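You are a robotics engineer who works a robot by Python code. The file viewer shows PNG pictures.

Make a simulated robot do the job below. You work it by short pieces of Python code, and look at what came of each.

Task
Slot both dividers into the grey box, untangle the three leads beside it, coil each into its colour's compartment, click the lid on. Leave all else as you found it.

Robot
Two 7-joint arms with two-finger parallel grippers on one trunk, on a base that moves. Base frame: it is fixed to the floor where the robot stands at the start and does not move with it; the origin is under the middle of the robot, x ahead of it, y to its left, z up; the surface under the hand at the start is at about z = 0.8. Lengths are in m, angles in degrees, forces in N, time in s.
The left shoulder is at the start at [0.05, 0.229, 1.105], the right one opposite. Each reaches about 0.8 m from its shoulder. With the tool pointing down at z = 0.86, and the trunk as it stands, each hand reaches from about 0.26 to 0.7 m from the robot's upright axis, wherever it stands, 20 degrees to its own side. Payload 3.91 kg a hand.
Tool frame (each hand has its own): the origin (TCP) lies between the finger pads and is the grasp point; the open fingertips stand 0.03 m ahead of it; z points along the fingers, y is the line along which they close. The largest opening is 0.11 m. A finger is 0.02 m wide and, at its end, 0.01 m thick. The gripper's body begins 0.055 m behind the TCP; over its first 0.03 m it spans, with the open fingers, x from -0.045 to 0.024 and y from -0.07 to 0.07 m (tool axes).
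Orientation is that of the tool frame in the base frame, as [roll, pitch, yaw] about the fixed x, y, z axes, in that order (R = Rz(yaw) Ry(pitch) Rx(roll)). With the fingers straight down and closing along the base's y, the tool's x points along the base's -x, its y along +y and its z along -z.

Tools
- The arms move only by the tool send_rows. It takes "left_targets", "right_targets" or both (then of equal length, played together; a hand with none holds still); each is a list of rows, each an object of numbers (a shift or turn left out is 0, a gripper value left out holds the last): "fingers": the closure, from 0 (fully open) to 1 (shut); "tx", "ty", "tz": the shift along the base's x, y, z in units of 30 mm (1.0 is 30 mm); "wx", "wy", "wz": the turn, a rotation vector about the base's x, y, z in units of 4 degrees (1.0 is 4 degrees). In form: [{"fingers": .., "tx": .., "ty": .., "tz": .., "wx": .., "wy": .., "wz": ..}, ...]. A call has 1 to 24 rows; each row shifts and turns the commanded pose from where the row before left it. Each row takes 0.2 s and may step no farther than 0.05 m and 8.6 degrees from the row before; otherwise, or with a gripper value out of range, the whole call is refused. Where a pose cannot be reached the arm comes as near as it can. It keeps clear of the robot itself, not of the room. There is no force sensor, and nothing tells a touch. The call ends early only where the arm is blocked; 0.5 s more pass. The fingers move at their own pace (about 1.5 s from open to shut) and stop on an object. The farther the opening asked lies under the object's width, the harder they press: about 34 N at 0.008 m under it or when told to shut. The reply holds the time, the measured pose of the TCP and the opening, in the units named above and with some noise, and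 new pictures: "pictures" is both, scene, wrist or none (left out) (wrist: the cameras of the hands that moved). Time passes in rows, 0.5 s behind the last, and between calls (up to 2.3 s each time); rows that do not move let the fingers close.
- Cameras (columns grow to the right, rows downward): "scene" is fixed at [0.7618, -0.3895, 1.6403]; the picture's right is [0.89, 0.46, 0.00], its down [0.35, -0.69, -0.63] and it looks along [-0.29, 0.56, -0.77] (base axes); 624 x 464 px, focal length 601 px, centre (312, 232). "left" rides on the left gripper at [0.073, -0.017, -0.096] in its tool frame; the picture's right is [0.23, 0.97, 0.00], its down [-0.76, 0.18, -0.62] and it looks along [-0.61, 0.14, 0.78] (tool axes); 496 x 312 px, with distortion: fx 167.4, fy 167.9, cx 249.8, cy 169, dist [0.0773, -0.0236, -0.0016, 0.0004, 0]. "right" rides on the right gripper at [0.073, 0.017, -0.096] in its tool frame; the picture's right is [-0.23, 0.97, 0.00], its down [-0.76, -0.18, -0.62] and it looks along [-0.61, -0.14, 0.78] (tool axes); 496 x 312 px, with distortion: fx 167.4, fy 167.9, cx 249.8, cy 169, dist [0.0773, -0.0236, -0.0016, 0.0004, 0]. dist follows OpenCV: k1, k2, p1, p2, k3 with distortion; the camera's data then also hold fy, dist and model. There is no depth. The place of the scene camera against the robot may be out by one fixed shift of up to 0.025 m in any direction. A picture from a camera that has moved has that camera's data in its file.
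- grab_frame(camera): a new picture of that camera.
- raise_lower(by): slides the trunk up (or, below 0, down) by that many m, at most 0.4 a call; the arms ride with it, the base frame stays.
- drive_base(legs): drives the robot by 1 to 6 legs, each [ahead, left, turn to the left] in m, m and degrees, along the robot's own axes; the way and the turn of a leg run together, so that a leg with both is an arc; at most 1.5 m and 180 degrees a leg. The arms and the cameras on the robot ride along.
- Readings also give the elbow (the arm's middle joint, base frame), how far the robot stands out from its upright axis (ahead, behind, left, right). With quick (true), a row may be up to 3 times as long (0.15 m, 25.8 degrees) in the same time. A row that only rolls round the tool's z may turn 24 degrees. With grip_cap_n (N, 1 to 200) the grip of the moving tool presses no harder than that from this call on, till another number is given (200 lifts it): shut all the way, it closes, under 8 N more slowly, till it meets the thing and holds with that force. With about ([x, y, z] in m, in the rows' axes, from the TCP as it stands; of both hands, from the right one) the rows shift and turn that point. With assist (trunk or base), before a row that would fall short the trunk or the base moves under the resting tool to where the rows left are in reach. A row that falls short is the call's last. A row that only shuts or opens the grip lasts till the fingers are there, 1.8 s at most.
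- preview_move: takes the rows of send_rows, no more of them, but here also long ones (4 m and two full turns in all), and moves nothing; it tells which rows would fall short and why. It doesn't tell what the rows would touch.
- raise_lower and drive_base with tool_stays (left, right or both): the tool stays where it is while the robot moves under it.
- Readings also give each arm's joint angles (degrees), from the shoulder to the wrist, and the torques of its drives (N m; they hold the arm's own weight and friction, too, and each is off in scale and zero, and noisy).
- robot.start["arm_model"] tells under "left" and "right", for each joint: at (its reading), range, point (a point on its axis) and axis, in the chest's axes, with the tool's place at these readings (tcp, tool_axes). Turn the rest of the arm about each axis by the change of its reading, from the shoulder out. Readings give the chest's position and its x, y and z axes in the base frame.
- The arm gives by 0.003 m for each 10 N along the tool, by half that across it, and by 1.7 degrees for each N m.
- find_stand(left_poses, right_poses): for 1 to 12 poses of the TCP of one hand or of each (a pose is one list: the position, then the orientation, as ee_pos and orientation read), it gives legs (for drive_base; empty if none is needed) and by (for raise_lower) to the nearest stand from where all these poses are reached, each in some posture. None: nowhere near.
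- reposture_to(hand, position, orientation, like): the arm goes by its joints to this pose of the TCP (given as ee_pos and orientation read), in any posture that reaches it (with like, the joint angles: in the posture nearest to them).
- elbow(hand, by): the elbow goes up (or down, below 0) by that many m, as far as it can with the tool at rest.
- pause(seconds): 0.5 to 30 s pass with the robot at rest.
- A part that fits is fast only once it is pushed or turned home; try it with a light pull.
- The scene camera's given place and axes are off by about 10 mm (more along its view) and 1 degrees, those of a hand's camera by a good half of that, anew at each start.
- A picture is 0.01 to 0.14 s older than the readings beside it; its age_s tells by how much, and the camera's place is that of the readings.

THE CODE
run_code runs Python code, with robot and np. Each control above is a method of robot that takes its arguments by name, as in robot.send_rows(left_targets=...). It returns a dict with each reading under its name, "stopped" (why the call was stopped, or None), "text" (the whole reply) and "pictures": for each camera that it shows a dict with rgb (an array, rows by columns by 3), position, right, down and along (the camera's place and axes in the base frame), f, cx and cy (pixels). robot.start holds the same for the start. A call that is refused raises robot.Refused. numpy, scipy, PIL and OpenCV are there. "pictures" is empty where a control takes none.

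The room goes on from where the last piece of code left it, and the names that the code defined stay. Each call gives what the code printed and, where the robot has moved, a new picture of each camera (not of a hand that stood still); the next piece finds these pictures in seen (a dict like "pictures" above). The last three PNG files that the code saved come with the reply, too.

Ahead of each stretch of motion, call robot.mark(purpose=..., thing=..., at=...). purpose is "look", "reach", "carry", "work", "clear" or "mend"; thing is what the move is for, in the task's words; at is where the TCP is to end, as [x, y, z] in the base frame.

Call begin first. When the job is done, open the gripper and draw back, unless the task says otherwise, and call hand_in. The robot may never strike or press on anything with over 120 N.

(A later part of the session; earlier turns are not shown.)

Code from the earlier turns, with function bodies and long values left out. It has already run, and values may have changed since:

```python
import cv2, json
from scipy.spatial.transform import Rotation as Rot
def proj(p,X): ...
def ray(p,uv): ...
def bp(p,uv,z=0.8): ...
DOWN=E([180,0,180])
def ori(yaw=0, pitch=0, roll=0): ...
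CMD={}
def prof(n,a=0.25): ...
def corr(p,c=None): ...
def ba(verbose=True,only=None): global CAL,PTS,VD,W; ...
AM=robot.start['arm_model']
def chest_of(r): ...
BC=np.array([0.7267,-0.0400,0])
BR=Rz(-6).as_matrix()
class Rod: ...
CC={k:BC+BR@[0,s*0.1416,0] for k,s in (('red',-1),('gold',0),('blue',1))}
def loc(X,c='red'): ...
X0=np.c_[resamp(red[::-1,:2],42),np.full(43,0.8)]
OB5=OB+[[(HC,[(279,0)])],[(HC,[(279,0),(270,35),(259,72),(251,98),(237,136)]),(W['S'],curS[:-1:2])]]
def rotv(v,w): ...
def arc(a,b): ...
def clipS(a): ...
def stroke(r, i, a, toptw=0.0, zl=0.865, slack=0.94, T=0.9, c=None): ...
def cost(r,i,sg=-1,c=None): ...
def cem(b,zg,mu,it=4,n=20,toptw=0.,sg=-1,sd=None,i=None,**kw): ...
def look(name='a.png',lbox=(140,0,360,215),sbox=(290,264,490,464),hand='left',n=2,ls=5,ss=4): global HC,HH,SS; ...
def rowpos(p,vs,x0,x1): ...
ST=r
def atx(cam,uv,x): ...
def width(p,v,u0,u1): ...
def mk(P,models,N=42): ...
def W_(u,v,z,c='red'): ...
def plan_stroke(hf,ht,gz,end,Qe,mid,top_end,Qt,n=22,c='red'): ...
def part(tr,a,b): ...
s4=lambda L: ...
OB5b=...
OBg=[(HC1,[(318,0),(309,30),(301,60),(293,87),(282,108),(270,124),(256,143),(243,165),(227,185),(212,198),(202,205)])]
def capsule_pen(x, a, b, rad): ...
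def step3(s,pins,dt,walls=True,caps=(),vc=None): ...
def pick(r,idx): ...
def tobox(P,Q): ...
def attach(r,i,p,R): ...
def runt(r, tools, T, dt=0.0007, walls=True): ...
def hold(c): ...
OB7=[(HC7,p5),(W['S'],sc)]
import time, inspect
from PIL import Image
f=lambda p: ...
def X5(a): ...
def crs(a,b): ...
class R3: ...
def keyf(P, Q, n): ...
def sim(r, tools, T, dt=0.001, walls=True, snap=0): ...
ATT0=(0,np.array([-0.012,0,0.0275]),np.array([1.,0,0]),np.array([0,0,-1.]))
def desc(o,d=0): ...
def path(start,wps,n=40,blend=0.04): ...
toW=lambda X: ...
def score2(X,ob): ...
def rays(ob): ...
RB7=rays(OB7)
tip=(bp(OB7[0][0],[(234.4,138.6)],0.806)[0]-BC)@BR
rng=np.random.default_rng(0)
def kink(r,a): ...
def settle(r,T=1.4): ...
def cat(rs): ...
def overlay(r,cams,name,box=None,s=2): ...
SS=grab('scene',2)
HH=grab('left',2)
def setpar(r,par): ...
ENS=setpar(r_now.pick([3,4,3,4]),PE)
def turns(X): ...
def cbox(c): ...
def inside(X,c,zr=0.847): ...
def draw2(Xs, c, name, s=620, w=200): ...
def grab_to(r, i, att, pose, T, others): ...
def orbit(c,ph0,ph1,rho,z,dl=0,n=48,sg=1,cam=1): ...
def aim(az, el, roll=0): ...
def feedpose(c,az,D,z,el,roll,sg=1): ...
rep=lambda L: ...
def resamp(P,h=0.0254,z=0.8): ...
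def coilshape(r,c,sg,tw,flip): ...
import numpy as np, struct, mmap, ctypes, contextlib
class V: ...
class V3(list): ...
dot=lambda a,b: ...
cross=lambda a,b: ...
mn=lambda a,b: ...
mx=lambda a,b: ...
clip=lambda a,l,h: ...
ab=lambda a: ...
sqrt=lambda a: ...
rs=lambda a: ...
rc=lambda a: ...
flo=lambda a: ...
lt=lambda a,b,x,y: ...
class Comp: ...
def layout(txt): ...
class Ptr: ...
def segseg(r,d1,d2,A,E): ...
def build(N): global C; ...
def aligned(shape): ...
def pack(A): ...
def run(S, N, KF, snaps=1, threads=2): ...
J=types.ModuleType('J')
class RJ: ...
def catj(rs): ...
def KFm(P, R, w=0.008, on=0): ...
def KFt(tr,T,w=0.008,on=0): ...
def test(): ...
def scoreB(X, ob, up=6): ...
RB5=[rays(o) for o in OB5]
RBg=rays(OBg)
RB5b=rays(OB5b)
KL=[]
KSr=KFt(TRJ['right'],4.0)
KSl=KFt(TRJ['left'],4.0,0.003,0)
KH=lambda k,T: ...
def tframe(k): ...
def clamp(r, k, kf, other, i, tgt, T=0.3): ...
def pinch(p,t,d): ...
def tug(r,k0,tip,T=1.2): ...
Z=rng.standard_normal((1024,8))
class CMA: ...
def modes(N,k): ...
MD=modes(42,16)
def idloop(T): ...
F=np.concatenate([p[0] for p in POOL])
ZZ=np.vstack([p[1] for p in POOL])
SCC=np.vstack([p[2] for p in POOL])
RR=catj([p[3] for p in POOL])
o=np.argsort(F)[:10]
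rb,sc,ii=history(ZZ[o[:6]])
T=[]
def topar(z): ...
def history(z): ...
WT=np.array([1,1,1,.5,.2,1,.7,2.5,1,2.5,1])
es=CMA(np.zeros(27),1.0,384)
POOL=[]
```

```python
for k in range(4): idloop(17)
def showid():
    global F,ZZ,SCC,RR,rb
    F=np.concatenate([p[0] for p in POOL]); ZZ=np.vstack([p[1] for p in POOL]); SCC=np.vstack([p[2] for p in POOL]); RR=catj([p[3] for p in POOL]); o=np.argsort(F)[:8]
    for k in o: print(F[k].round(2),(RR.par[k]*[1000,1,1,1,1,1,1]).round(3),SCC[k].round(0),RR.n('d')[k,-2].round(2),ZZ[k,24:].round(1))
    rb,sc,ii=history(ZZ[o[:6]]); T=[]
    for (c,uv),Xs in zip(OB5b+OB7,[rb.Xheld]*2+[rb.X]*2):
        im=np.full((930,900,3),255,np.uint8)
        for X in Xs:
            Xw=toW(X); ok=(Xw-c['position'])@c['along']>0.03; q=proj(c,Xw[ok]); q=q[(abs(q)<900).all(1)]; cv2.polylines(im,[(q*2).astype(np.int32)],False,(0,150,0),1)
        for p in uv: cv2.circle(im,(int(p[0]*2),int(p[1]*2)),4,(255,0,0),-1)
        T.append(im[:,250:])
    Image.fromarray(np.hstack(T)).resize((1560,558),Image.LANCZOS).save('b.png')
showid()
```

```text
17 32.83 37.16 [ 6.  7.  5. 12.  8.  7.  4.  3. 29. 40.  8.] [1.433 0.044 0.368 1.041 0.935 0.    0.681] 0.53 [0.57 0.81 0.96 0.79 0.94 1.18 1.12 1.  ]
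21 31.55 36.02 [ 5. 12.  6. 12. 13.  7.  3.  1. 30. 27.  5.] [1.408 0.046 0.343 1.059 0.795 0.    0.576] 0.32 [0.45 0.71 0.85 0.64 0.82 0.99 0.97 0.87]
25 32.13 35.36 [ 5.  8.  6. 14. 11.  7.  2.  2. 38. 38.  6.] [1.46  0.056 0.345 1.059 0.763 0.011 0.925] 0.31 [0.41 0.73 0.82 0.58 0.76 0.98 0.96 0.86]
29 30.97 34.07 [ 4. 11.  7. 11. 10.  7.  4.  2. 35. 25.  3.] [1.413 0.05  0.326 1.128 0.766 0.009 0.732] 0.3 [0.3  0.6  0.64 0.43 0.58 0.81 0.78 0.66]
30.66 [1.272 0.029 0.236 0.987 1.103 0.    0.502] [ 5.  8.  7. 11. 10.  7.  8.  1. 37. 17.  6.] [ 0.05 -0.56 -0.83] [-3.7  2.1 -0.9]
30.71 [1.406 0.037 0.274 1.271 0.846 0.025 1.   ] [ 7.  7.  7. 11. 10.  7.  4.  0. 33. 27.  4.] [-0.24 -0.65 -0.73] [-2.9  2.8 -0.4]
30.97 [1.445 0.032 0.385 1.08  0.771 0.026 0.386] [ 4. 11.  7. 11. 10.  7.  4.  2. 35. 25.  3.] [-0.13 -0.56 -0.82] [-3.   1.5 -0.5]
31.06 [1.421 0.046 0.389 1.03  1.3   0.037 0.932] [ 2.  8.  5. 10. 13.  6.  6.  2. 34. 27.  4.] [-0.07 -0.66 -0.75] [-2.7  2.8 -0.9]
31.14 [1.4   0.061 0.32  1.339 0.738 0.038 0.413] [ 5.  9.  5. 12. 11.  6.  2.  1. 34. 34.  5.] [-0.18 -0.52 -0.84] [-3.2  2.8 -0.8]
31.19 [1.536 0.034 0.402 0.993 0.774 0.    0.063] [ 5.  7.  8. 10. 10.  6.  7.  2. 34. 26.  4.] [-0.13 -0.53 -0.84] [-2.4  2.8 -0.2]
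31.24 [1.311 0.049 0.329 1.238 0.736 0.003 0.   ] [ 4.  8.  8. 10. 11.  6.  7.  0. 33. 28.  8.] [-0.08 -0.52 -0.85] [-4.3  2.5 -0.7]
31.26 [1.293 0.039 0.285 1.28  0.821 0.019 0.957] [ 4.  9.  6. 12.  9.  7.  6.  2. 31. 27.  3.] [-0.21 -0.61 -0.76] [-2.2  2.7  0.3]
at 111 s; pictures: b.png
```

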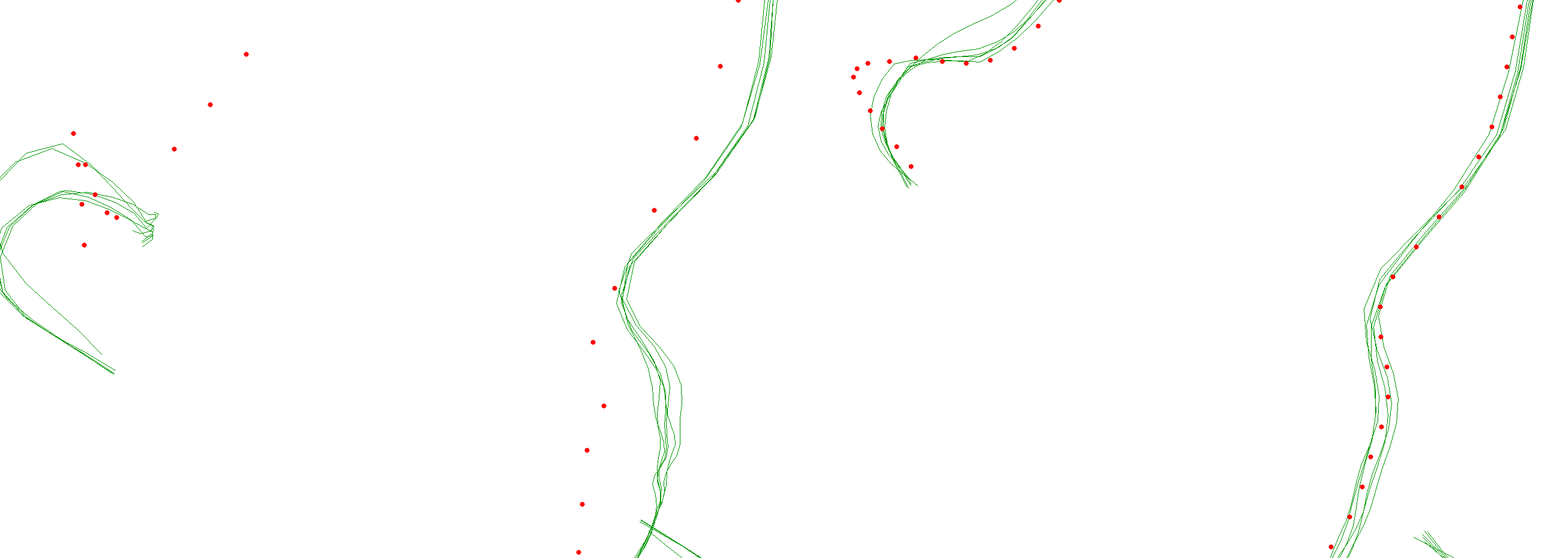

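```python
def rays(ob,ref=None):
    out=[]
    for c,uv in ob:
        out.append((c['position'],ray(c,np.array(uv,float)),0.6 if c['position'][2]>1.6 and abs(c['position'][1]+.39)<.02 else 0.3))
    return out
def scoreB(X,ob,up=6):
    X=toW(X); f=np.linspace(0,1,up,endpoint=False)[:,None]; Xd=(X[:,:-1,None]*(1-f)+X[:,1:,None]*f).reshape(len(X),-1,3); Xd=np.concatenate([Xd,X[:,-1:]],1); e=[]
    for cam,D,dep in ob:
        r=Xd-cam; r/=np.linalg.norm(r,axis=-1,keepdims=True); e.append(np.maximum(0,2-2*(r@D.T).max(1))*dep**2)
    return np.sqrt(np.concatenate(e,1).mean(1))*1000
RB5=[rays(o) for o in OB5]; RBg=rays(OBg); RB5b=rays(OB5b); RB7=rays(OB7)
tip5=(bp(OB5[5][0][0],[(237,136)],0.806)[0]-BC)@BR; tip6=(bp(OB5b[0][0],[(195,204)],0.806)[0]-BC)@BR
print(tip5-cbox('red'),tip6-cbox('red'),tip-cbox('red'),(rb.Xpre[:,-1]-cbox('red')).round(3),(rb.Xheld[:,-1]-cbox('red')).round(3),OBg[0][1])
def history(z):
    r=RJ((X0-BC)@BR,topar(z)).pin(0,ATT0); fr=np.clip(0.97+0.1*z[:,7],.3,1.05)[:,None,None]; r.n('O0')[:]*=fr; r.n('O0')[:,:41,0]+=0.05*z[:,8:24]@MD; r.n('Oi')[:]=r.n('O0'); sc=[]
    for j,(k,ob) in enumerate(zip(KL,RB5)):
        r.run(k)
        if j==5: tug(r,k[-1],tip5,0.8)
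        sc.append(scoreB(r.X,ob))
    sc.append(scoreB(r.X,RBg)); r.Xpre=r.X; P,R=tframe(KSl[0]); mid=(r.X[:,1:]+r.X[:,:-1])/2; y=(mid-P)@R; i=np.argmin(abs(y[...,0])*3+np.linalg.norm(y,axis=2),1)
    def tg(p,t,d):
        m=p+t*0.0127; t=t*[1,0,1]; t/=np.linalg.norm(t,axis=1,keepdims=True); t=rotv(t,np.c_[0*z[:,0],0.2*z[:,25],0*z[:,0]]); m=np.c_[m[:,0]+0.008*z[:,26],0*m[:,0],0.01+0.008*z[:,24]]; return m-t*0.0127,t,None
    clamp(r,1,KSl[0],KSr[0],i,tg); r.run(KSr,KSl); sc.append(scoreB(r.X,RB5b[:1])); sc.append(scoreB(r.X,RB5b[1:])); r.Xheld=r.X; r.free(1); r.run(KH(KSr[-1],1)); tug(r,KSr[-1],tip); sc.append(scoreB(r.X,RB7[:1])); sc.append(scoreB(r.X,RB7[1:]))
    return r,np.nan_to_num(np.array(sc).T,nan=200),i
es=CMA(np.zeros(27),1.0,384); POOL=[]
for k in range(4): idloop(17)
```

```text
[-0.0164  0.0445  0.806 ] [0.0053 0.0042 0.806 ] [-0.0364  0.031   0.806 ] [[-0.024  0.064  0.804]
 [-0.025  0.062  0.804]
 [-0.028  0.055  0.804]
 [-0.03   0.051  0.804]
 [-0.028  0.055  0.804]
 [-0.028  0.057  0.804]] [[-0.067  0.067  0.804]
 [-0.05   0.067  0.804]
 [-0.068  0.066  0.804]
 [-0.053  0.061  0.804]
 [-0.065  0.067  0.804]
 [-0.068  0.064  0.804]] [(318, 0), (309, 30), (301, 60), (293, 87), (282, 108), (270, 124), (256, 143), (243, 165), (227, 185), (212, 198), (202, 205)]
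4 36.17 41.41 [ 5.  8.  5. 12.  5. 10. 11. 37.  7. 30.  9.] [1.478 0.023 0.272 1.273 0.7   0.    0.1  ] -0.24 [0.96 0.98 1.08 1.06 1.08 1.16 1.17 1.1 ]
8 35.72 39.9 [ 5.  8.  7. 12.  8.  8.  7. 17. 26. 32. 15.] [1.496 0.022 0.273 1.304 0.662 0.008 0.   ] -0.47 [0.74 0.77 0.92 0.87 0.86 1.06 1.08 0.98]
12 35.76 38.63 [ 4.  9. 10. 14.  3.  9.  3. 39. 22. 22.  6.] [1.594 0.021 0.274 1.171 0.732 0.02  0.   ] -0.62 [0.61 0.66 0.84 0.77 0.78 0.98 1.   0.89]
16 34.08 38.01 [ 7.  7.  8. 13.  4.  7.  2. 14. 12. 33. 10.] [1.496 0.023 0.272 1.193 0.806 0.013 0.   ] -0.64 [0.46 0.53 0.67 0.62 0.61 0.83 0.85 0.74]
at 111 s; pictures: none, as the robot has not moved
```

```python
for k in range(4): idloop(17)
showid()
```

```text
19 34.21 37.03 [ 4.  7.  5. 12.  9.  9.  7. 38. 20. 13.  5.] [1.506 0.023 0.278 1.207 0.892 0.007 0.   ] -0.54 [0.38 0.43 0.58 0.53 0.53 0.73 0.76 0.63]
22 33.32 36.69 [ 6.  7.  6. 12.  1.  8.  5. 14. 10. 34.  5.] [1.47  0.024 0.255 1.161 0.944 0.002 0.   ] -0.7 [0.31 0.37 0.52 0.45 0.47 0.66 0.69 0.56]
26 33.51 36.14 [ 4.  7.  4. 12.  2. 10.  4. 18.  8. 31.  6.] [1.45  0.023 0.246 1.173 0.907 0.007 0.   ] -0.6 [0.26 0.3  0.45 0.38 0.4  0.67 0.64 0.5 ]
29 33.6 35.87 [ 5.  8.  6. 14.  5. 12.  3. 14.  7. 30.  9.] [1.43  0.024 0.235 1.215 0.957 0.021 0.   ] -0.65 [0.23 0.26 0.43 0.37 0.36 0.68 0.59 0.5 ]
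33.32 [1.471 0.025 0.257 1.252 0.977 0.    0.   ] [ 6.  7.  6. 12.  1.  8.  5. 14. 10. 34.  5.] [-0.71 -0.7   0.02] [-1.   1.5 -1.7]
33.4 [1.433 0.025 0.246 1.047 0.883 0.    0.057] [ 8.  7.  4. 11.  3.  9.  4. 17.  6. 31.  7.] [-0.49 -0.86 -0.16] [-0.8  1.1 -1.5]
33.51 [1.413 0.022 0.224 1.02  0.895 0.063 0.   ] [ 4.  7.  4. 12.  2. 10.  4. 18.  8. 31.  6.] [-0.55 -0.83  0.1 ] [-1.2  1.3 -1.6]
33.55 [1.404 0.022 0.271 1.364 0.986 0.05  0.   ] [ 4.  8.  7. 12.  5. 10.  4. 22. 11. 20.  6.] [-0.24 -0.95  0.21] [-0.4  2.4 -0.7]
33.6 [1.439 0.025 0.225 1.103 0.78  0.031 0.   ] [ 7.  6.  6. 12.  2. 11.  4. 14. 16. 31.  5.] [-0.53 -0.85 -0.02] [-1.4  0.8 -1.6]
33.6 [1.404 0.026 0.245 1.233 1.061 0.021 0.   ] [ 5.  8.  6. 14.  5. 12.  3. 14.  7. 30.  9.] [-0.53 -0.85  0.  ] [-1.5  0.9 -1.7]
33.73 [1.454 0.023 0.219 1.114 0.877 0.071 0.   ] [ 6.  8.  4. 12.  2. 10.  4. 15.  9. 32. 10.] [-0.59 -0.8   0.11] [-1.4  1.  -1.7]
33.77 [1.277 0.022 0.261 1.391 1.032 0.    0.   ] [ 3.  9.  6. 12.  6. 10.  6. 18.  6. 33.  7.] [-0.63 -0.76  0.17] [-0.3  1.3 -1.2]
at 111 s; pictures: b.png
```

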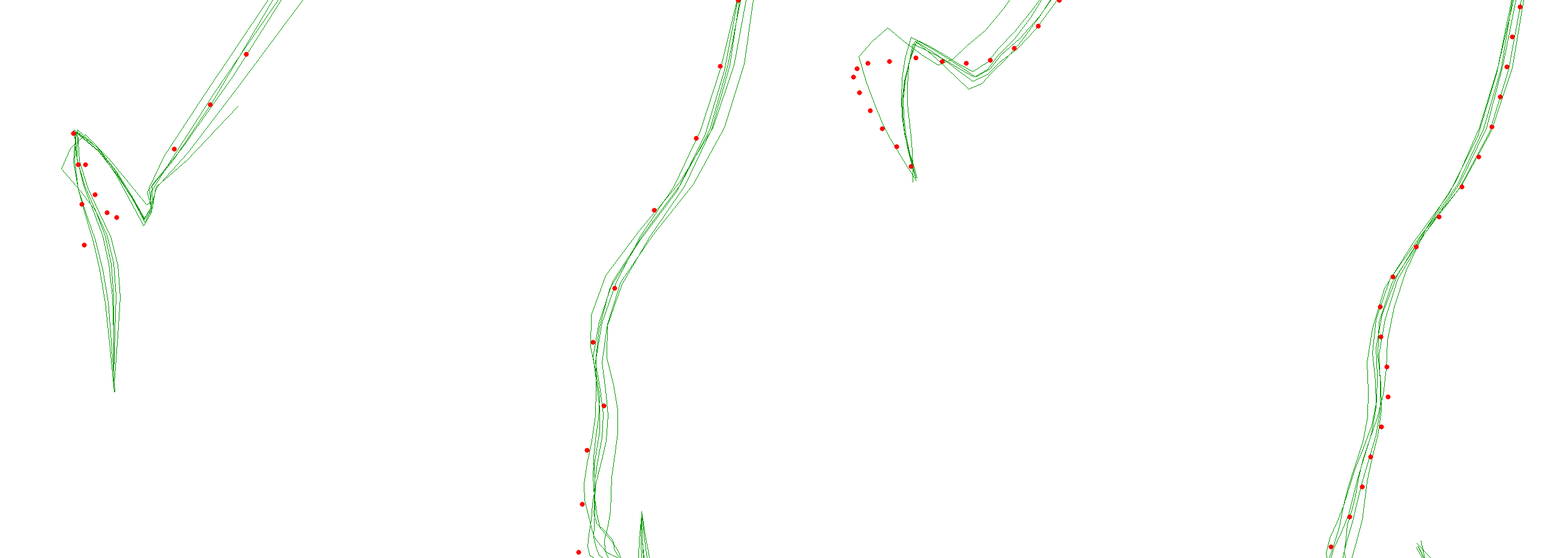

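```python
def refit(rs,k0,obs,js,iters=25,lam=64,sig=0.25,tipp=None,T=1.0,k1=None,reg=2.0,wtip=0.2):
    # corrects the rest bends of each model at joints js so that its resting shape fits the pictures
    M=len(rs.S); nm=max(2,int(len(js)/1.5)); md=modes(len(js)+1,nm); E=[CMA(np.zeros(nm*2+2),1.0,lam) for m in range(M)]; best=[(1e9,)]*M; tw=modes(len(js)+1,2)
    for it in range(iters):
        z=np.vstack([e.ask() for e in E]); r=rs.pick(np.repeat(range(M),lam)); dO=np.stack([z[:,:nm]@md*sig,z[:,nm:2*nm]@md*sig,z[:,-2:]@tw*sig*.3],-1); MY=r.g('MY').copy(); r.g('MY')[:]*=3
        for k in range(4): r.n('O0')[:,js]+=dO/4; r.run(KH(k0,.05),None if k1 is None else KH(k1,.05))
        r.g('damp')[:]=1-8*J.DT
        if tipp is not None: tug(r,k0,tipp,T*.6)
        r.g('MY')[:]=MY; r.run(KH(k0,T*.6),None if k1 is None else KH(k1,T*.6)); r.g('damp')[:]=1-3*J.DT
        sc=np.array([scoreB(r.X,[o]) for o in obs]).T; f=sc.mean(1)+reg*(z**2).mean(1)
        if tipp is not None: f+=wtip*1000*np.linalg.norm(r.X[:,-1]-tipp,axis=1)
        f=np.nan_to_num(f,nan=999).reshape(M,lam)
        for m in range(M):
            E[m].tell(f[m]); j=f[m].argmin()
            if f[m,j]<best[m][0]: best[m]=(f[m,j],sc[m*lam+j],r.pick([m*lam+j]))
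    print([(round(b[0],1),b[1].round().tolist()) for b in best]); return catj([b[2] for b in best])
z=ZZ[np.argsort(F)[rng.choice(40,8,replace=False)]].copy()
z[:,0]=[-.8,-.5,-.5,-.2,-.4,0,.2,-.7]; z[:,1]=[0,-.3,.6,0,.3,-.4,.3,.9]; z[:,2]=[0,-.5,.3,0,-.6,.4,.2,-.3]; z[:,3]=[.4,.5,0,.6,-.4,.2,0,.3]; z[:,4]=[1,.6,0,-.4,.9,.3,-.2,.7]; z[:,5]=[0,2,0,1,0,3,0,0]; z[:,6]=[-1,-1,1,-1,0,-1,1,-1]
t0=time.time(); r8,sc,_=history(z); E8=refit(r8,KSr[-1],RB7,np.arange(26,40),tipp=tip,iters=36); print(time.time()-t0); print((E8.par*[1000,1,1,1,1,1,1]).round(3),E8.n('d')[:,-2].round(2))
overlay(E8,[(corr(HH),HH),(W['S'],SS)],'a.png'); draw2(E8.X[None],'red','b.png')
```

```text
[(np.float64(9.8), [10.0, 4.0]), (np.float64(11.0), [10.0, 6.0]), (np.float64(14.2), [18.0, 5.0]), (np.float64(10.5), [10.0, 4.0]), (np.float64(7.3), [3.0, 4.0]), (np.float64(11.9), [9.0, 6.0]), (np.float64(10.0), [7.0, 5.0]), (np.float64(7.8), [5.0, 4.0])]
26.1736741065979
[[1.337 0.024 0.27  1.174 1.044 0.    0.   ]
 [1.463 0.023 0.227 1.221 0.89  0.08  0.   ]
 [1.463 0.035 0.3   1.    0.7   0.    1.   ]
 [1.601 0.029 0.27  1.271 0.597 0.04  0.   ]
 [1.508 0.031 0.219 0.852 1.003 0.    0.5  ]
 [1.7   0.026 0.311 1.083 0.789 0.12  0.   ]
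 [1.805 0.037 0.29  1.    0.646 0.    1.   ]
 [1.378 0.037 0.243 1.127 0.926 0.    0.   ]] [[ 0.31 -0.88  0.35]
 [-0.01 -0.37  0.93]
 [-0.51  0.29  0.81]
 [ 0.63 -0.54 -0.56]
 [ 0.19 -0.97 -0.15]
 [-0.14 -0.98  0.15]
 [ 0.14 -0.87 -0.47]
 [-0.16 -0.92 -0.35]]
at 111 s; pictures: a.png, b.png
```

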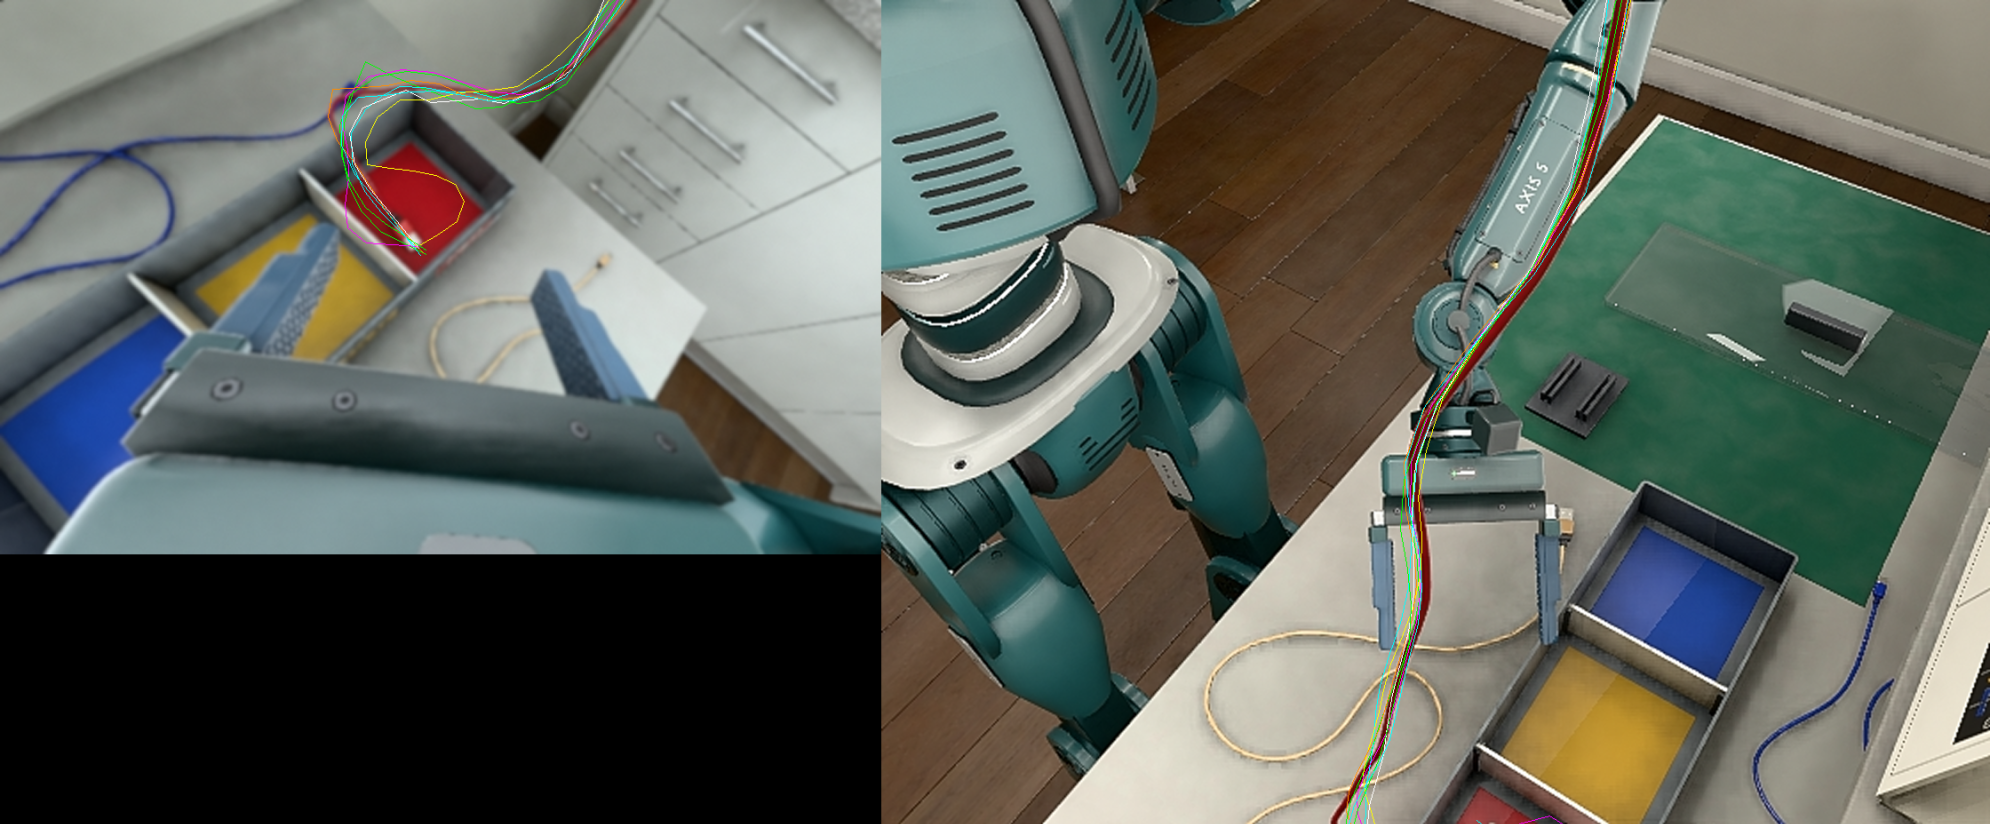

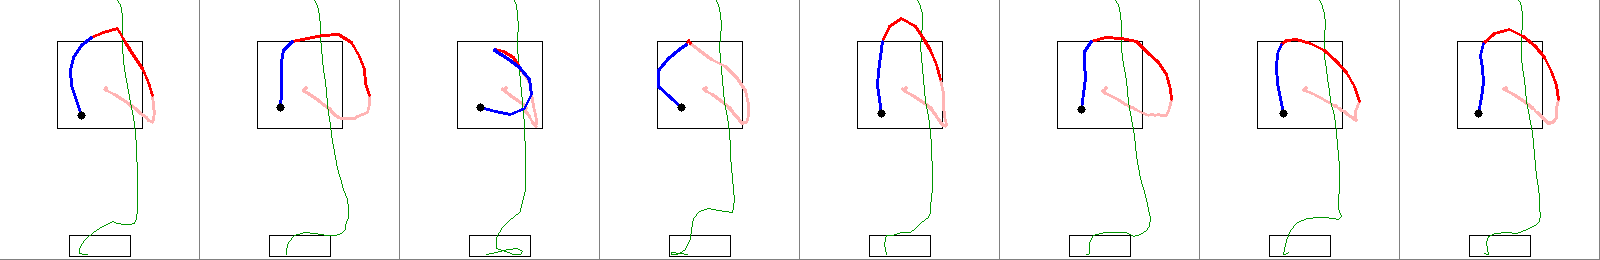

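```python
from scipy.interpolate import CubicSpline
CHS=chest_of(ST); print(CHS[0], [k for k in ST if 'joint' in k])
def skew(a): return np.array([[0,-a[2],a[1]],[a[2],0,-a[0]],[-a[1],a[0],0]])
def fkB(h,q,chest):
    m=AM[h]; B=len(q); R=np.broadcast_to(chest[1],(B,3,3)); t=np.broadcast_to(chest[0],(B,3)); pts=np.zeros((B,7,3)); ax=np.zeros((B,7,3)); d=np.radians(q-m['at']); sn=np.sin(d); cs=1-np.cos(d)
    for i in range(7):
        a=np.array(m['axis'][i]); a=a/np.linalg.norm(a); p=np.array(m['point'][i]); K=skew(a); pts[:,i]=R@p+t; ax[:,i]=R@a
        R=R@(np.eye(3)+sn[:,i,None,None]*K+cs[:,i,None,None]*(K@K)); t=pts[:,i]-R@p
    return R@np.array(m['tcp'])+t,R@np.array(m['tool_axes']).T,pts,ax
def trackB(h,q0,P,R,chest,marg=4):
    lo,hi=np.array(AM[h]['range']).T; lo=lo+marg; hi=hi-marg; q=np.tile(np.array(q0,float),(len(P),1)); Q=[];E=[];PT=[]; mid=(lo+hi)/2; hf=(hi-lo)/2
    for k in range(P.shape[1]):
        for it in range(3):
            x,Rc,pts,ax=fkB(h,q,chest); D=R[:,k]@Rc.swapaxes(1,2); e=np.c_[P[:,k]-x,0.125*np.c_[D[:,2,1]-D[:,1,2],D[:,0,2]-D[:,2,0],D[:,1,0]-D[:,0,1]]]
            if it==2: break
            Jm=np.concatenate([np.cross(ax,x[:,None]-pts),0.25*ax],2); u=(q-mid)/hf; g=-0.06*u**7; w=np.ones_like(q)
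            for _ in range(2):
                Jw=Jm*w[...,None]; dq=g+(Jw@np.linalg.solve(Jm.swapaxes(1,2)@Jw+3e-4*np.eye(6),(e-(g[:,None]@Jm)[:,0])[...,None]))[...,0]; dq=np.degrees(dq); w=np.clip(np.where(dq>0,hi-q,q-lo)/15,0.003,1)
            q=np.clip(q+dq*np.minimum(1,12/(abs(dq).max(1,keepdims=True)+1e-9)),lo,hi)
        Q.append(q);E.append(np.linalg.norm(e,axis=1));PT.append(pts)
    return np.stack(Q,1),np.stack(E,1),np.stack(PT,1)
qR=np.array(ST['right_joints'] if 'right_joints' in ST else [145,18,-98,86,-125,96,-103]); print(qR); x,R_,pts,ax=fkB('right',qR[None].astype(float),CHS); print(x,pts[0].round(3),((pts[0]-x)@R_[0]).round(3))
DM=DOWN.as_matrix()
def oriB(yaw,pitch,roll):
    sh=np.shape(yaw); return (Rot.from_euler('ZYX',np.c_[np.ravel(yaw),-np.ravel(pitch),np.ravel(roll)],degrees=True).as_matrix()@DM).reshape(sh+(3,3))
print(np.abs(oriB(np.array([-30.]),np.array([50.]),np.array([20.]))[0]-ori(-30,50,20).as_matrix()).max())
def sdbox(p,c,hf): q=abs(p-c)-hf; return np.linalg.norm(np.maximum(q,0),axis=-1)+np.minimum(q.max(-1),0)
TP=np.array([[x,y,z] for x in(-.045,.024) for y in(-.07,.07) for z in(-.055,-.09)]+[[.1,y,z] for y in(-.04,.04) for z in(-.09,-.14)])
def clearance(P,R,pts,c,w=0.008):
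    # smallest margins (m) of hand and arm to the room, and of the fingers to the walls of the compartment
    hp=(P[...,None,:]+TP@R.swapaxes(-1,-2)-BC)@BR; ap=(np.stack([pts[...,5,:],(pts[...,5,:]+pts[...,3,:])/2,pts[...,3,:],(pts[...,5,:]+P)/2],-2)-BC)@BR
    fp=(P[...,None,:]+np.array([[x,y*(w/2+(0.011 if z>0.02 else .02)),z] for x in(-.011,.011) for y in(-1,1) for z in(0.03,0.005,-0.02)])@R.swapaxes(-1,-2)-BC)@BR
    A=np.concatenate([hp,fp,ap],-2); rad=np.r_[np.zeros(len(TP)+12),.055,.055,.06,.05]
    d=np.minimum.reduce([sdbox(A,[0.31,0.33,1.25],[0.155,0.46,0.125])-0.025,np.linalg.norm(A-(np.array([.765,-.39,1.63])-BC)@BR,axis=-1)-0.11,0.28-A[...,0],sdbox(A,[0.25,0.3,1.85],[0.15,0.54,0.02])-0.03])-rad
    d1=np.minimum(d.min(-1),hp[...,2].min(-1)-0.86); L=fp-cbox(c)*[1,1,0]
    d2=np.maximum(L[...,2]-0.853,np.minimum(0.064-abs(L[...,:2]).max(-1),L[...,2]-0.808)).min(-1)
    return np.minimum(d1,d2)
def outside(X,c,zt=0.835):
    L=X-cbox(c)*[1,1,0]; a=np.maximum(0,abs(L[...,:2]).max(-1)-0.069); return np.sqrt(a*a+np.maximum(0,X[...,2]-zt)**2)+np.minimum(a,0.01)*2
class Plan:
    def __init__(s,ens,c,h,start,q0,base,T,scale,other=None,final=True):
        # base: knots (K,6): u,v,z of the TCP, yaw, pitch, roll
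        s.__dict__.update(locals()); K=len(base); n=int(round(T/0.05)); u=prof(n,0.08); s.Bm=CubicSpline(np.linspace(0,1,K+1),np.eye(K+1),bc_type='natural')(u); s.n=n; s.wi=1.0; s.wt=0.
    def knots(s,z): return np.concatenate([np.broadcast_to(s.start,(len(z),1,6)),s.base+z.reshape(len(z),-1,6)*s.scale],1)
    def poses(s,z):
        Y=s.Bm@s.knots(z); return CC[s.c]*[1,1,0]+Y[...,:3]@BR.T,oriB(Y[...,3],Y[...,4],Y[...,5])
    def roll(s,z,ens=None,snaps=8):
        ens=ens or s.ens; P,R=s.poses(z); M=len(ens.S); r=ens.pick(np.tile(range(M),len(z))); r.g('touch')[:]=0; k=np.repeat(KFm(P,R,0.008,1).astype('f4'),M,0)
        S=r.run(k,None if s.other is None else KH(s.other,s.n*.05),snaps); s.held=r.pick(range(len(r.S))) if len(z)==1 else None
        if s.final:
            r.free(0); k=np.repeat(k[:,-1:],25,1); k[:,:,12]=np.interp(range(25),[0,4],[.008,.024]); k[:,:,2]+=np.interp(range(25),[5,15],[0,0.12]); S=np.concatenate([S,r.run(k)])
        return P,R,S.reshape(len(S),len(z),M,-1,3),r
    def armcost(s,z,P,R):
        Q,E,PT=trackB(s.h,s.q0,P[:,4::4],R[:,4::4],CHS); cl=clearance(P[:,4::4],R[:,4::4],PT,s.c); s.dbg=(Q,E,cl)
        L=np.linalg.norm(np.diff(P,axis=1),axis=2).sum(1); kn=s.knots(z)
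        return 150*np.maximum(0,E-0.002).mean(1)+300*np.maximum(0,-cl).mean(1)+20*np.maximum(0,-cl).max(1)+0.1*L+0.0003*abs(np.diff(kn[...,3:],axis=1)).sum((1,2))
    def leadcost(s,S,r):
        N=S.shape[-2]; ns=len(S)-s.final; j=np.arange(N); f=0
        for k in range(ns):
            w=np.clip((j-(N*(1-(k+1)/ns)*s.rest+s.lag))/3,0,1); f=f+np.log1p((outside(S[k],s.c,0.845)*w).sum(-1)/(w.sum()+3)/0.004)/ns*s.wi
        if s.final: f=f+np.log1p(outside(S[-1],s.c).mean(-1)/0.001)*.6+s.wt*np.maximum(0,1.6-abs(turns(S[-1])))
        return np.nan_to_num(f+0.1*np.minimum(5,r.g('touch').reshape(f.shape)),nan=9)
    def cost(s,z,ens=None):
        P,R,S,r=s.roll(z,ens); s.lc=s.leadcost(S,r); s.ac=s.armcost(z,P,R); s.S=S; return s.lc.mean(1)+s.ac
    def opt(s,T,lam=64,sub=None):
        if not hasattr(s,'es'): s.es=CMA(np.zeros(s.base.size),1,lam)
        t0=time.time()
        while time.time()-t0<T:
            z=s.es.ask(); f=s.cost(z,s.ens.pick(rng.choice(len(s.ens.S),sub,replace=False)) if sub else None); s.es.tell(f)
        j=f.argmin(); s.zb=z[j]; txt='it %d best %.2f (arm %.2f) med %.2f sd %.2f'%(s.es.it,f[j],s.ac[j],np.median(f),s.es.sd.mean()); f=s.cost(s.es.m[None]); print(txt,'| mean: %.2f arm %.2f'%(f[0],s.ac[0]),(~inside(s.S[-1,0],s.c)).sum(-1)[:16],turns(s.S[-1,0]).round(1)[:8])
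ej=RJ(ENS.X[0],ENS.par).load(ENS).pin(0,ATT0); ej.n('Oi')[:]=ej.n('O0'); ER=catj([E8.pick([0,1,4,5,6,7]),ej.pick([1,2])])
st=np.r_[loc(CMD['right'][0])[0],-30,85,0]; print(st)
def helix(ph0,turn,rad,K=9):
    u=np.arange(1,K+1)/K; ph=np.radians(ph0-turn*360*u); r_=rad*np.interp(u,[0,.15,.5,1],[.5,1,.8,.15]); z=np.interp(u,[0,.5,1],[1.59,1.22,0.845])
    return np.c_[r_*np.cos(ph)-np.interp(u,[0,.7,1],[.05,.04,0]),r_*np.sin(ph),z,np.interp(u,[0,.3,1],[-30,-70,-340]),np.interp(u,[0,.3,.5,1],[85,45,10,0]),0*u]
SCL=np.array([.04,.04,.025,15,10,10])*np.r_[np.ones(7),.7,.3][:,None]
cands=[(p,t) for p in range(0,360,45) for t in (1.25,1.75,2.25)]
pl=Plan(ER,'red','right',st,qR,helix(0,2,0.12),9,SCL); pl.rest=0.8; pl.lag=5
z=np.array([((helix(p,t,0.12)-pl.base)/SCL).ravel() for p,t in cands]); t0=time.time(); f=pl.cost(z); print(time.time()-t0)
for j in np.argsort(f-pl.ac)[:8]: print(cands[j],(f-pl.ac)[j].round(2),pl.ac[j].round(2),(~inside(pl.S[-1,j],'red')).sum(-1))
```

```text
[ 0.1913 -0.0106  1.2776] ['left_joint angles', 'left_joint torques', 'right_joint angles', 'right_joint torques', "left joints allow a turn about the tool's z of"]
[ 145   18  -98   86 -125   96 -103]
[[ 0.6817 -0.1801  1.5904]] [[ 0.224 -0.18   1.278]
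 [ 0.217 -0.244  1.278]
 [ 0.265 -0.277  1.35 ]
 [ 0.383 -0.338  1.523]
 [ 0.433 -0.263  1.559]
 [ 0.519 -0.083  1.605]
 [ 0.566 -0.111  1.601]] [[ 0.344 -0.231 -0.368]
 [ 0.343 -0.29  -0.341]
 [ 0.266 -0.295 -0.289]
 [ 0.083 -0.288 -0.17 ]
 [ 0.046 -0.198 -0.169]
 [-0.     0.    -0.19 ]
 [-0.     0.    -0.135]]
2.220446049250313e-16
[ -0.03    0.001   1.587 -30.     85.      0.   ]
1.4298584461212158
(180, 1.25) 3.85 3.35 [33 32 36 28 25 27 30 15]
(225, 1.25) 3.9 4.55 [26 28 32 29 36 29 20 31]
(135, 1.25) 3.91 1.52 [26 28 25 28 24 25 22 25]
(90, 1.25) 3.97 1.24 [25 30 22 28 28 25 23 21]
(180, 2.25) 3.98 2.55 [26 27 30 27 28 30 36 24]
(225, 2.25) 3.99 2.2 [26 28 36 29 38 32 37 28]
(180, 1.75) 4.01 1.46 [26 31 25 29 31 37 30 31]
(270, 2.25) 4.01 1.96 [25 29 32 29 37 26 37 38]
at 111 s; pictures: none, as the robot has not moved
```

```python
pl=Plan(ER,'red','right',st,qR,helix(150,1.25,0.10),9,SCL*1.3); pl.rest=0.8; pl.lag=5
for k in range(4): pl.opt(19,lam=64,sub=2)
```

```text
it 17 best 3.57 (arm 0.39) med 4.19 sd 0.98 | mean: 3.90 arm 0.31 [17 28 26 29 36 20 21 25] [1.8 1.  1.8 1.7 1.3 1.7 1.8 2. ]
it 31 best 3.45 (arm 0.39) med 4.14 sd 0.85 | mean: 3.49 arm 0.33 [16 21 21 30 18 34  4  6] [ 1.9  1.1  1.8  1.7  1.8  1.2 -1.1 -1. ]
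it 45 best 3.43 (arm 0.38) med 4.45 sd 0.74 | mean: 3.82 arm 0.37 [17 17 36 30 18 19 23 11] [2.  1.9 1.3 1.3 1.8 1.6 0.2 2. ]
it 60 best 3.07 (arm 0.54) med 4.33 sd 0.64 | mean: 3.37 arm 0.39 [ 7 19 33 26  8 22 28 10] [2.  2.  1.4 1.4 1.  1.5 0.7 2. ]
at 111 s; pictures: none, as the robot has not moved
```

```python
for k in range(4): pl.opt(25,lam=64,sub=2)
print(pl.knots(pl.es.m[None])[0].round(3)); draw2(pl.S[[0,2,3,4,6,8],0],'red','a.png')
```

```text
it 80 best 3.01 (arm 0.45) med 3.98 sd 0.58 | mean: 3.27 arm 0.39 [12 20 13 15 20 17  8 17] [1.7 1.9 1.6 1.6 1.7 1.9 1.7 1.6]
it 99 best 2.69 (arm 0.44) med 3.55 sd 0.48 | mean: 3.21 arm 0.41 [12 18 12 17 10 15 32 21] [ 2.   1.8  1.7  1.6  0.9  1.7 -0.5  0. ]
it 119 best 2.56 (arm 0.42) med 3.75 sd 0.42 | mean: 3.19 arm 0.41 [10 31 16 15 14 38 10 11] [ 2.1  0.8  1.6  1.8 -2.1  1.7  1.7  2.1]
it 140 best 2.41 (arm 0.40) med 3.06 sd 0.40 | mean: 2.96 arm 0.40 [17 17 13 11 21 12  9  7] [1.9 1.9 1.8 1.9 0.5 1.7 1.8 2.1]
[[  -0.03     0.001    1.587  -30.      85.       0.   ]
 [  -0.041    0.18     1.482  -37.46    61.362   17.115]
 [  -0.132    0.075    1.351  -91.676   18.615   25.766]
 [  -0.128    0.069    1.276 -121.811   -6.046    2.734]
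 [  -0.076    0.03     1.335 -210.937   13.063  -34.853]
 [   0.042   -0.112    1.285 -267.725  -10.792  -33.935]
 [  -0.195    0.101    1.135 -264.978   28.196   30.683]
 [  -0.187   -0.066    0.953 -269.027   12.632   28.016]
 [  -0.184   -0.04     0.991 -263.857   -8.078   19.274]
 [   0.073    0.038    0.899 -330.139   13.426   19.315]]
at 111 s; pictures: a.png
```

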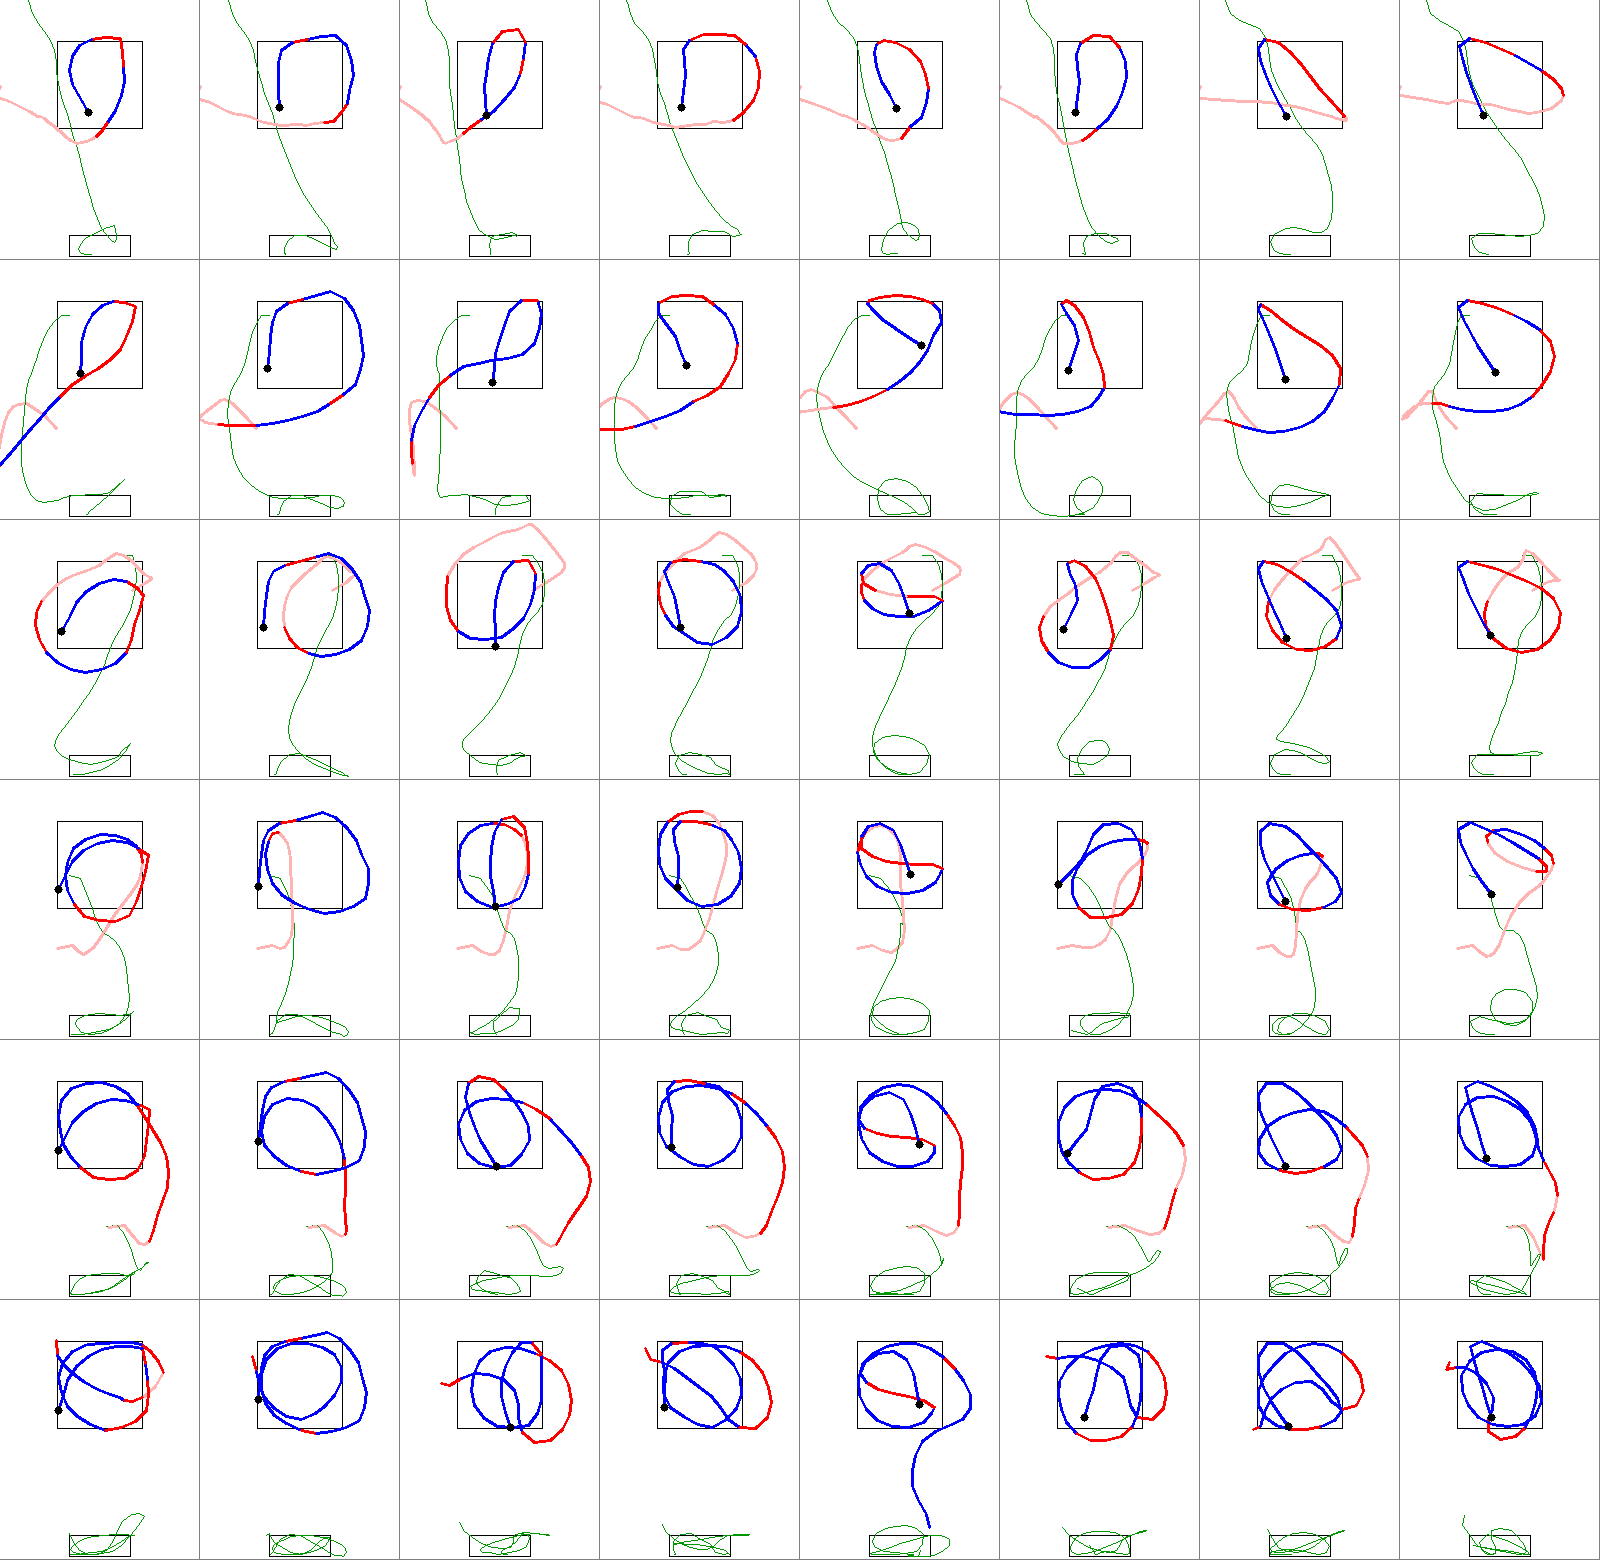

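```python
def tiltR(spin,tx,ty):
    # the tool spun about the vertical, then its fingers swung by tx toward +u and by ty toward +v (degrees)
    sh=np.shape(spin); w=np.radians(np.c_[np.ravel(ty),-np.ravel(tx),0*np.ravel(tx)])@BR.T
    return ((Rot.from_rotvec(w)*Rot.from_euler('z',np.ravel(spin)[:,None],degrees=True)).as_matrix()@DM).reshape(sh+(3,3))
def untilt(Q,near=0):
    z=Q.apply([0,0,1.]); w=arc(np.array([0,0,-1.]),z); s=(Rot.from_rotvec(-w)*Q*DOWN.inv()).as_rotvec(degrees=True)[2]; w=np.degrees(w@BR); return np.array([s+360*round((near-s)/360),-w[1],w[0]])
class Plan2(Plan):
    free=False; wz=0.5
    def poses(s,z):
        Y=s.Bm@s.knots(z); Y[:,-8:,2]=np.maximum(Y[:,-8:,2],0.84); return CC[s.c]*[1,1,0]+Y[...,:3]@BR.T,tiltR(Y[...,3],Y[...,4],Y[...,5])
    def armcost(s,z,P,R):
        kn=s.knots(z); L=np.linalg.norm(np.diff(P,axis=1),axis=2).sum(1)
        if s.free: cl=clearance(P[:,4::4],R[:,4::4],(P[:,4::4]-0.19*R[:,4::4,:,2])[:,:,None]+np.zeros((7,3)),s.c); E=0*cl
        else: Q,E,PT=trackB(s.h,s.q0,P[:,4::4],R[:,4::4],CHS); cl=clearance(P[:,4::4],R[:,4::4],PT,s.c); s.dbg=(Q,E,cl)
        return 150*np.maximum(0,E-0.002).mean(1)+300*np.maximum(0,-cl).mean(1)+20*np.maximum(0,-cl).max(1)+0.1*L+0.0003*abs(np.diff(kn[...,3:],axis=1)).sum((1,2))
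    def out(s,X,zt):
        L=X-cbox(s.c)*[1,1,0]; a=np.maximum(0,abs(L[...,:2]).max(-1)-0.069); return a+np.minimum(a,0.008)*2+s.wz*np.maximum(0,X[...,2]-zt)
    def leadcost(s,S,r):
        N=S.shape[-2]; j=np.arange(N); f=0; ns=len(S)-s.final
        for k,j0 in s.sched: f=f+np.log1p(s.out(S[k][...,j0:,:],0.84).mean(-1)/0.003)*s.wi/len(s.sched)
        if s.final: f=f+np.log1p(s.out(S[-1],0.835).mean(-1)/0.001)*.8+s.wt*np.maximum(0,1.6-abs(turns(S[-1])))
        return np.nan_to_num(f+0.1*np.minimum(5,r.g('touch').reshape(f.shape)),nan=9)
kn=pl.knots(pl.es.m[None])[0]; kn2=np.array([np.r_[k[:3],untilt(ori(*k[3:]),k[3])] for k in kn]); print(kn2.round(2))
Q,E,cl=pl.dbg; print(Q[0,::5].round())
base=np.vstack([kn2[1:7],[[-0.15,0.05,1.0,-400,0,0],[0.0,0.08,0.95,-470,0,0],[0.03,0.0,0.90,-520,0,0],[0.01,-0.01,0.845,-540,0,0]]]); base[5,3]=-320
SC2=np.array([.04,.04,.025,22,10,10])*np.ones((10,1)); SC2[-1,:3]=[.01,.01,.004]; SC2[-2,:3]*=.5; SC2[-2:,4:]*=.6
p2=Plan2(ER,'red','right',kn2[0],qR,base,10,SC2); p2.free=True; p2.sched=[(3,24),(4,18),(5,14),(7,0)]
for k in range(3): p2.opt(30,lam=96,sub=2)
```

```text
[[  -0.03    0.      1.59  -30.     77.65  -34.57]
 [  -0.04    0.18    1.48  -27.26   61.34  -13.18]
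 [  -0.13    0.07    1.35  -87.38   27.43  -15.3 ]
 [  -0.13    0.07    1.28 -121.96    5.1     4.25]
 [  -0.08    0.03    1.34 -215.05    4.47   36.66]
 [   0.04   -0.11    1.29 -264.42   35.13   -4.49]
 [  -0.19    0.1     1.13 -257.09  -36.11   18.81]
 [  -0.19   -0.07    0.95 -265.86  -29.43    8.09]
 [  -0.18   -0.04    0.99 -265.23  -17.27  -11.66]
 [   0.07    0.04    0.9  -327.84   -0.95   23.36]]
[[ 145.   17.  -98.   86. -124.   96. -102.]
 [ 137.   -4.  -90.   71. -110.   95.  -92.]
 [ 134.   15.  -93.   99.  -76.  103.  -19.]
 [ 123.   24.  -96.   97.  -60.   90.   14.]
 [ 132.   46. -109.   98.  -51.   59.   90.]
 [ 133.   33. -122.   92.  -71.   74.  133.]
 [  96.   27. -114.  100.  -38.   72.  123.]
 [ 100.   37. -131.  108.  -73.   69.  137.]
 [  92.   22. -119.   79.  -64.   71.  152.]]
it 18 best 1.33 (arm 0.52) med 4.28 sd 0.91 | mean: 3.79 arm 0.48 [10 17 13  2  7  7 28 31] [1.3 2.3 2.4 2.5 1.4 2.3 0.1 0.8]
it 33 best 1.52 (arm 0.54) med 4.57 sd 0.80 | mean: 2.21 arm 0.49 [ 0 13  0  2 10  4 12  4] [2.4 2.3 2.4 2.4 0.4 2.5 1.7 2.4]
it 49 best 1.33 (arm 0.56) med 3.09 sd 0.69 | mean: 2.73 arm 0.52 [ 0 14 18  0  5 10 28  3] [2.5 2.3 2.5 2.5 1.3 2.3 1.2 2.5]
at 111 s; pictures: none, as the robot has not moved
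```

```python
for k in range(4): p2.opt(40,sub=2)
print(p2.knots(p2.es.m[None])[0].round(3)); draw2(p2.S[[1,3,4,5,6,8],0],'red','a.png')
```

```text
it 69 best 2.42 (arm 0.51) med 3.34 sd 0.70 | mean: 1.98 arm 0.51 [ 1 16  0  2  8  0  5  6] [2.4 1.5 2.5 2.4 0.6 2.5 2.3 1.7]
it 90 best 2.21 (arm 0.54) med 2.89 sd 0.51 | mean: 2.51 arm 0.52 [ 3 13  0  2 28  0 15  1] [ 2.4  2.3  2.5  2.4 -0.4  2.4  0.5  2.5]
it 111 best 0.85 (arm 0.55) med 1.52 sd 0.52 | mean: 2.08 arm 0.52 [ 0 15  0  0  9  0 17  2] [2.5 1.5 2.6 2.4 0.7 2.4 0.6 2.5]
it 131 best 1.40 (arm 0.53) med 3.09 sd 0.36 | mean: 2.02 arm 0.52 [ 0 12  0  0  5  0 28  2] [2.5 2.4 2.5 2.5 1.4 2.4 1.1 2.5]
[[  -0.03     0.001    1.587  -30.      77.651  -34.573]
 [  -0.065    0.166    1.479  -39.88    63.864  -10.78 ]
 [  -0.225    0.091    1.327 -143.328   -2.423   -8.864]
 [  -0.155    0.041    1.268 -183.714    3.07     2.87 ]
 [  -0.145    0.043    1.336 -210.957    9.456   27.4  ]
 [   0.052   -0.145    1.326 -254.061   48.304   48.317]
 [  -0.231    0.019    1.084 -314.608  -28.01    21.474]
 [   0.064    0.174    0.931 -397.867   32.482   20.865]
 [   0.026    0.11     0.957 -432.146   11.141   21.705]
 [  -0.022   -0.009    0.866 -583.112    1.357    2.852]
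 [  -0.008   -0.031    0.85  -619.045  -14.435   -7.998]]
at 111 s; pictures: a.png
```

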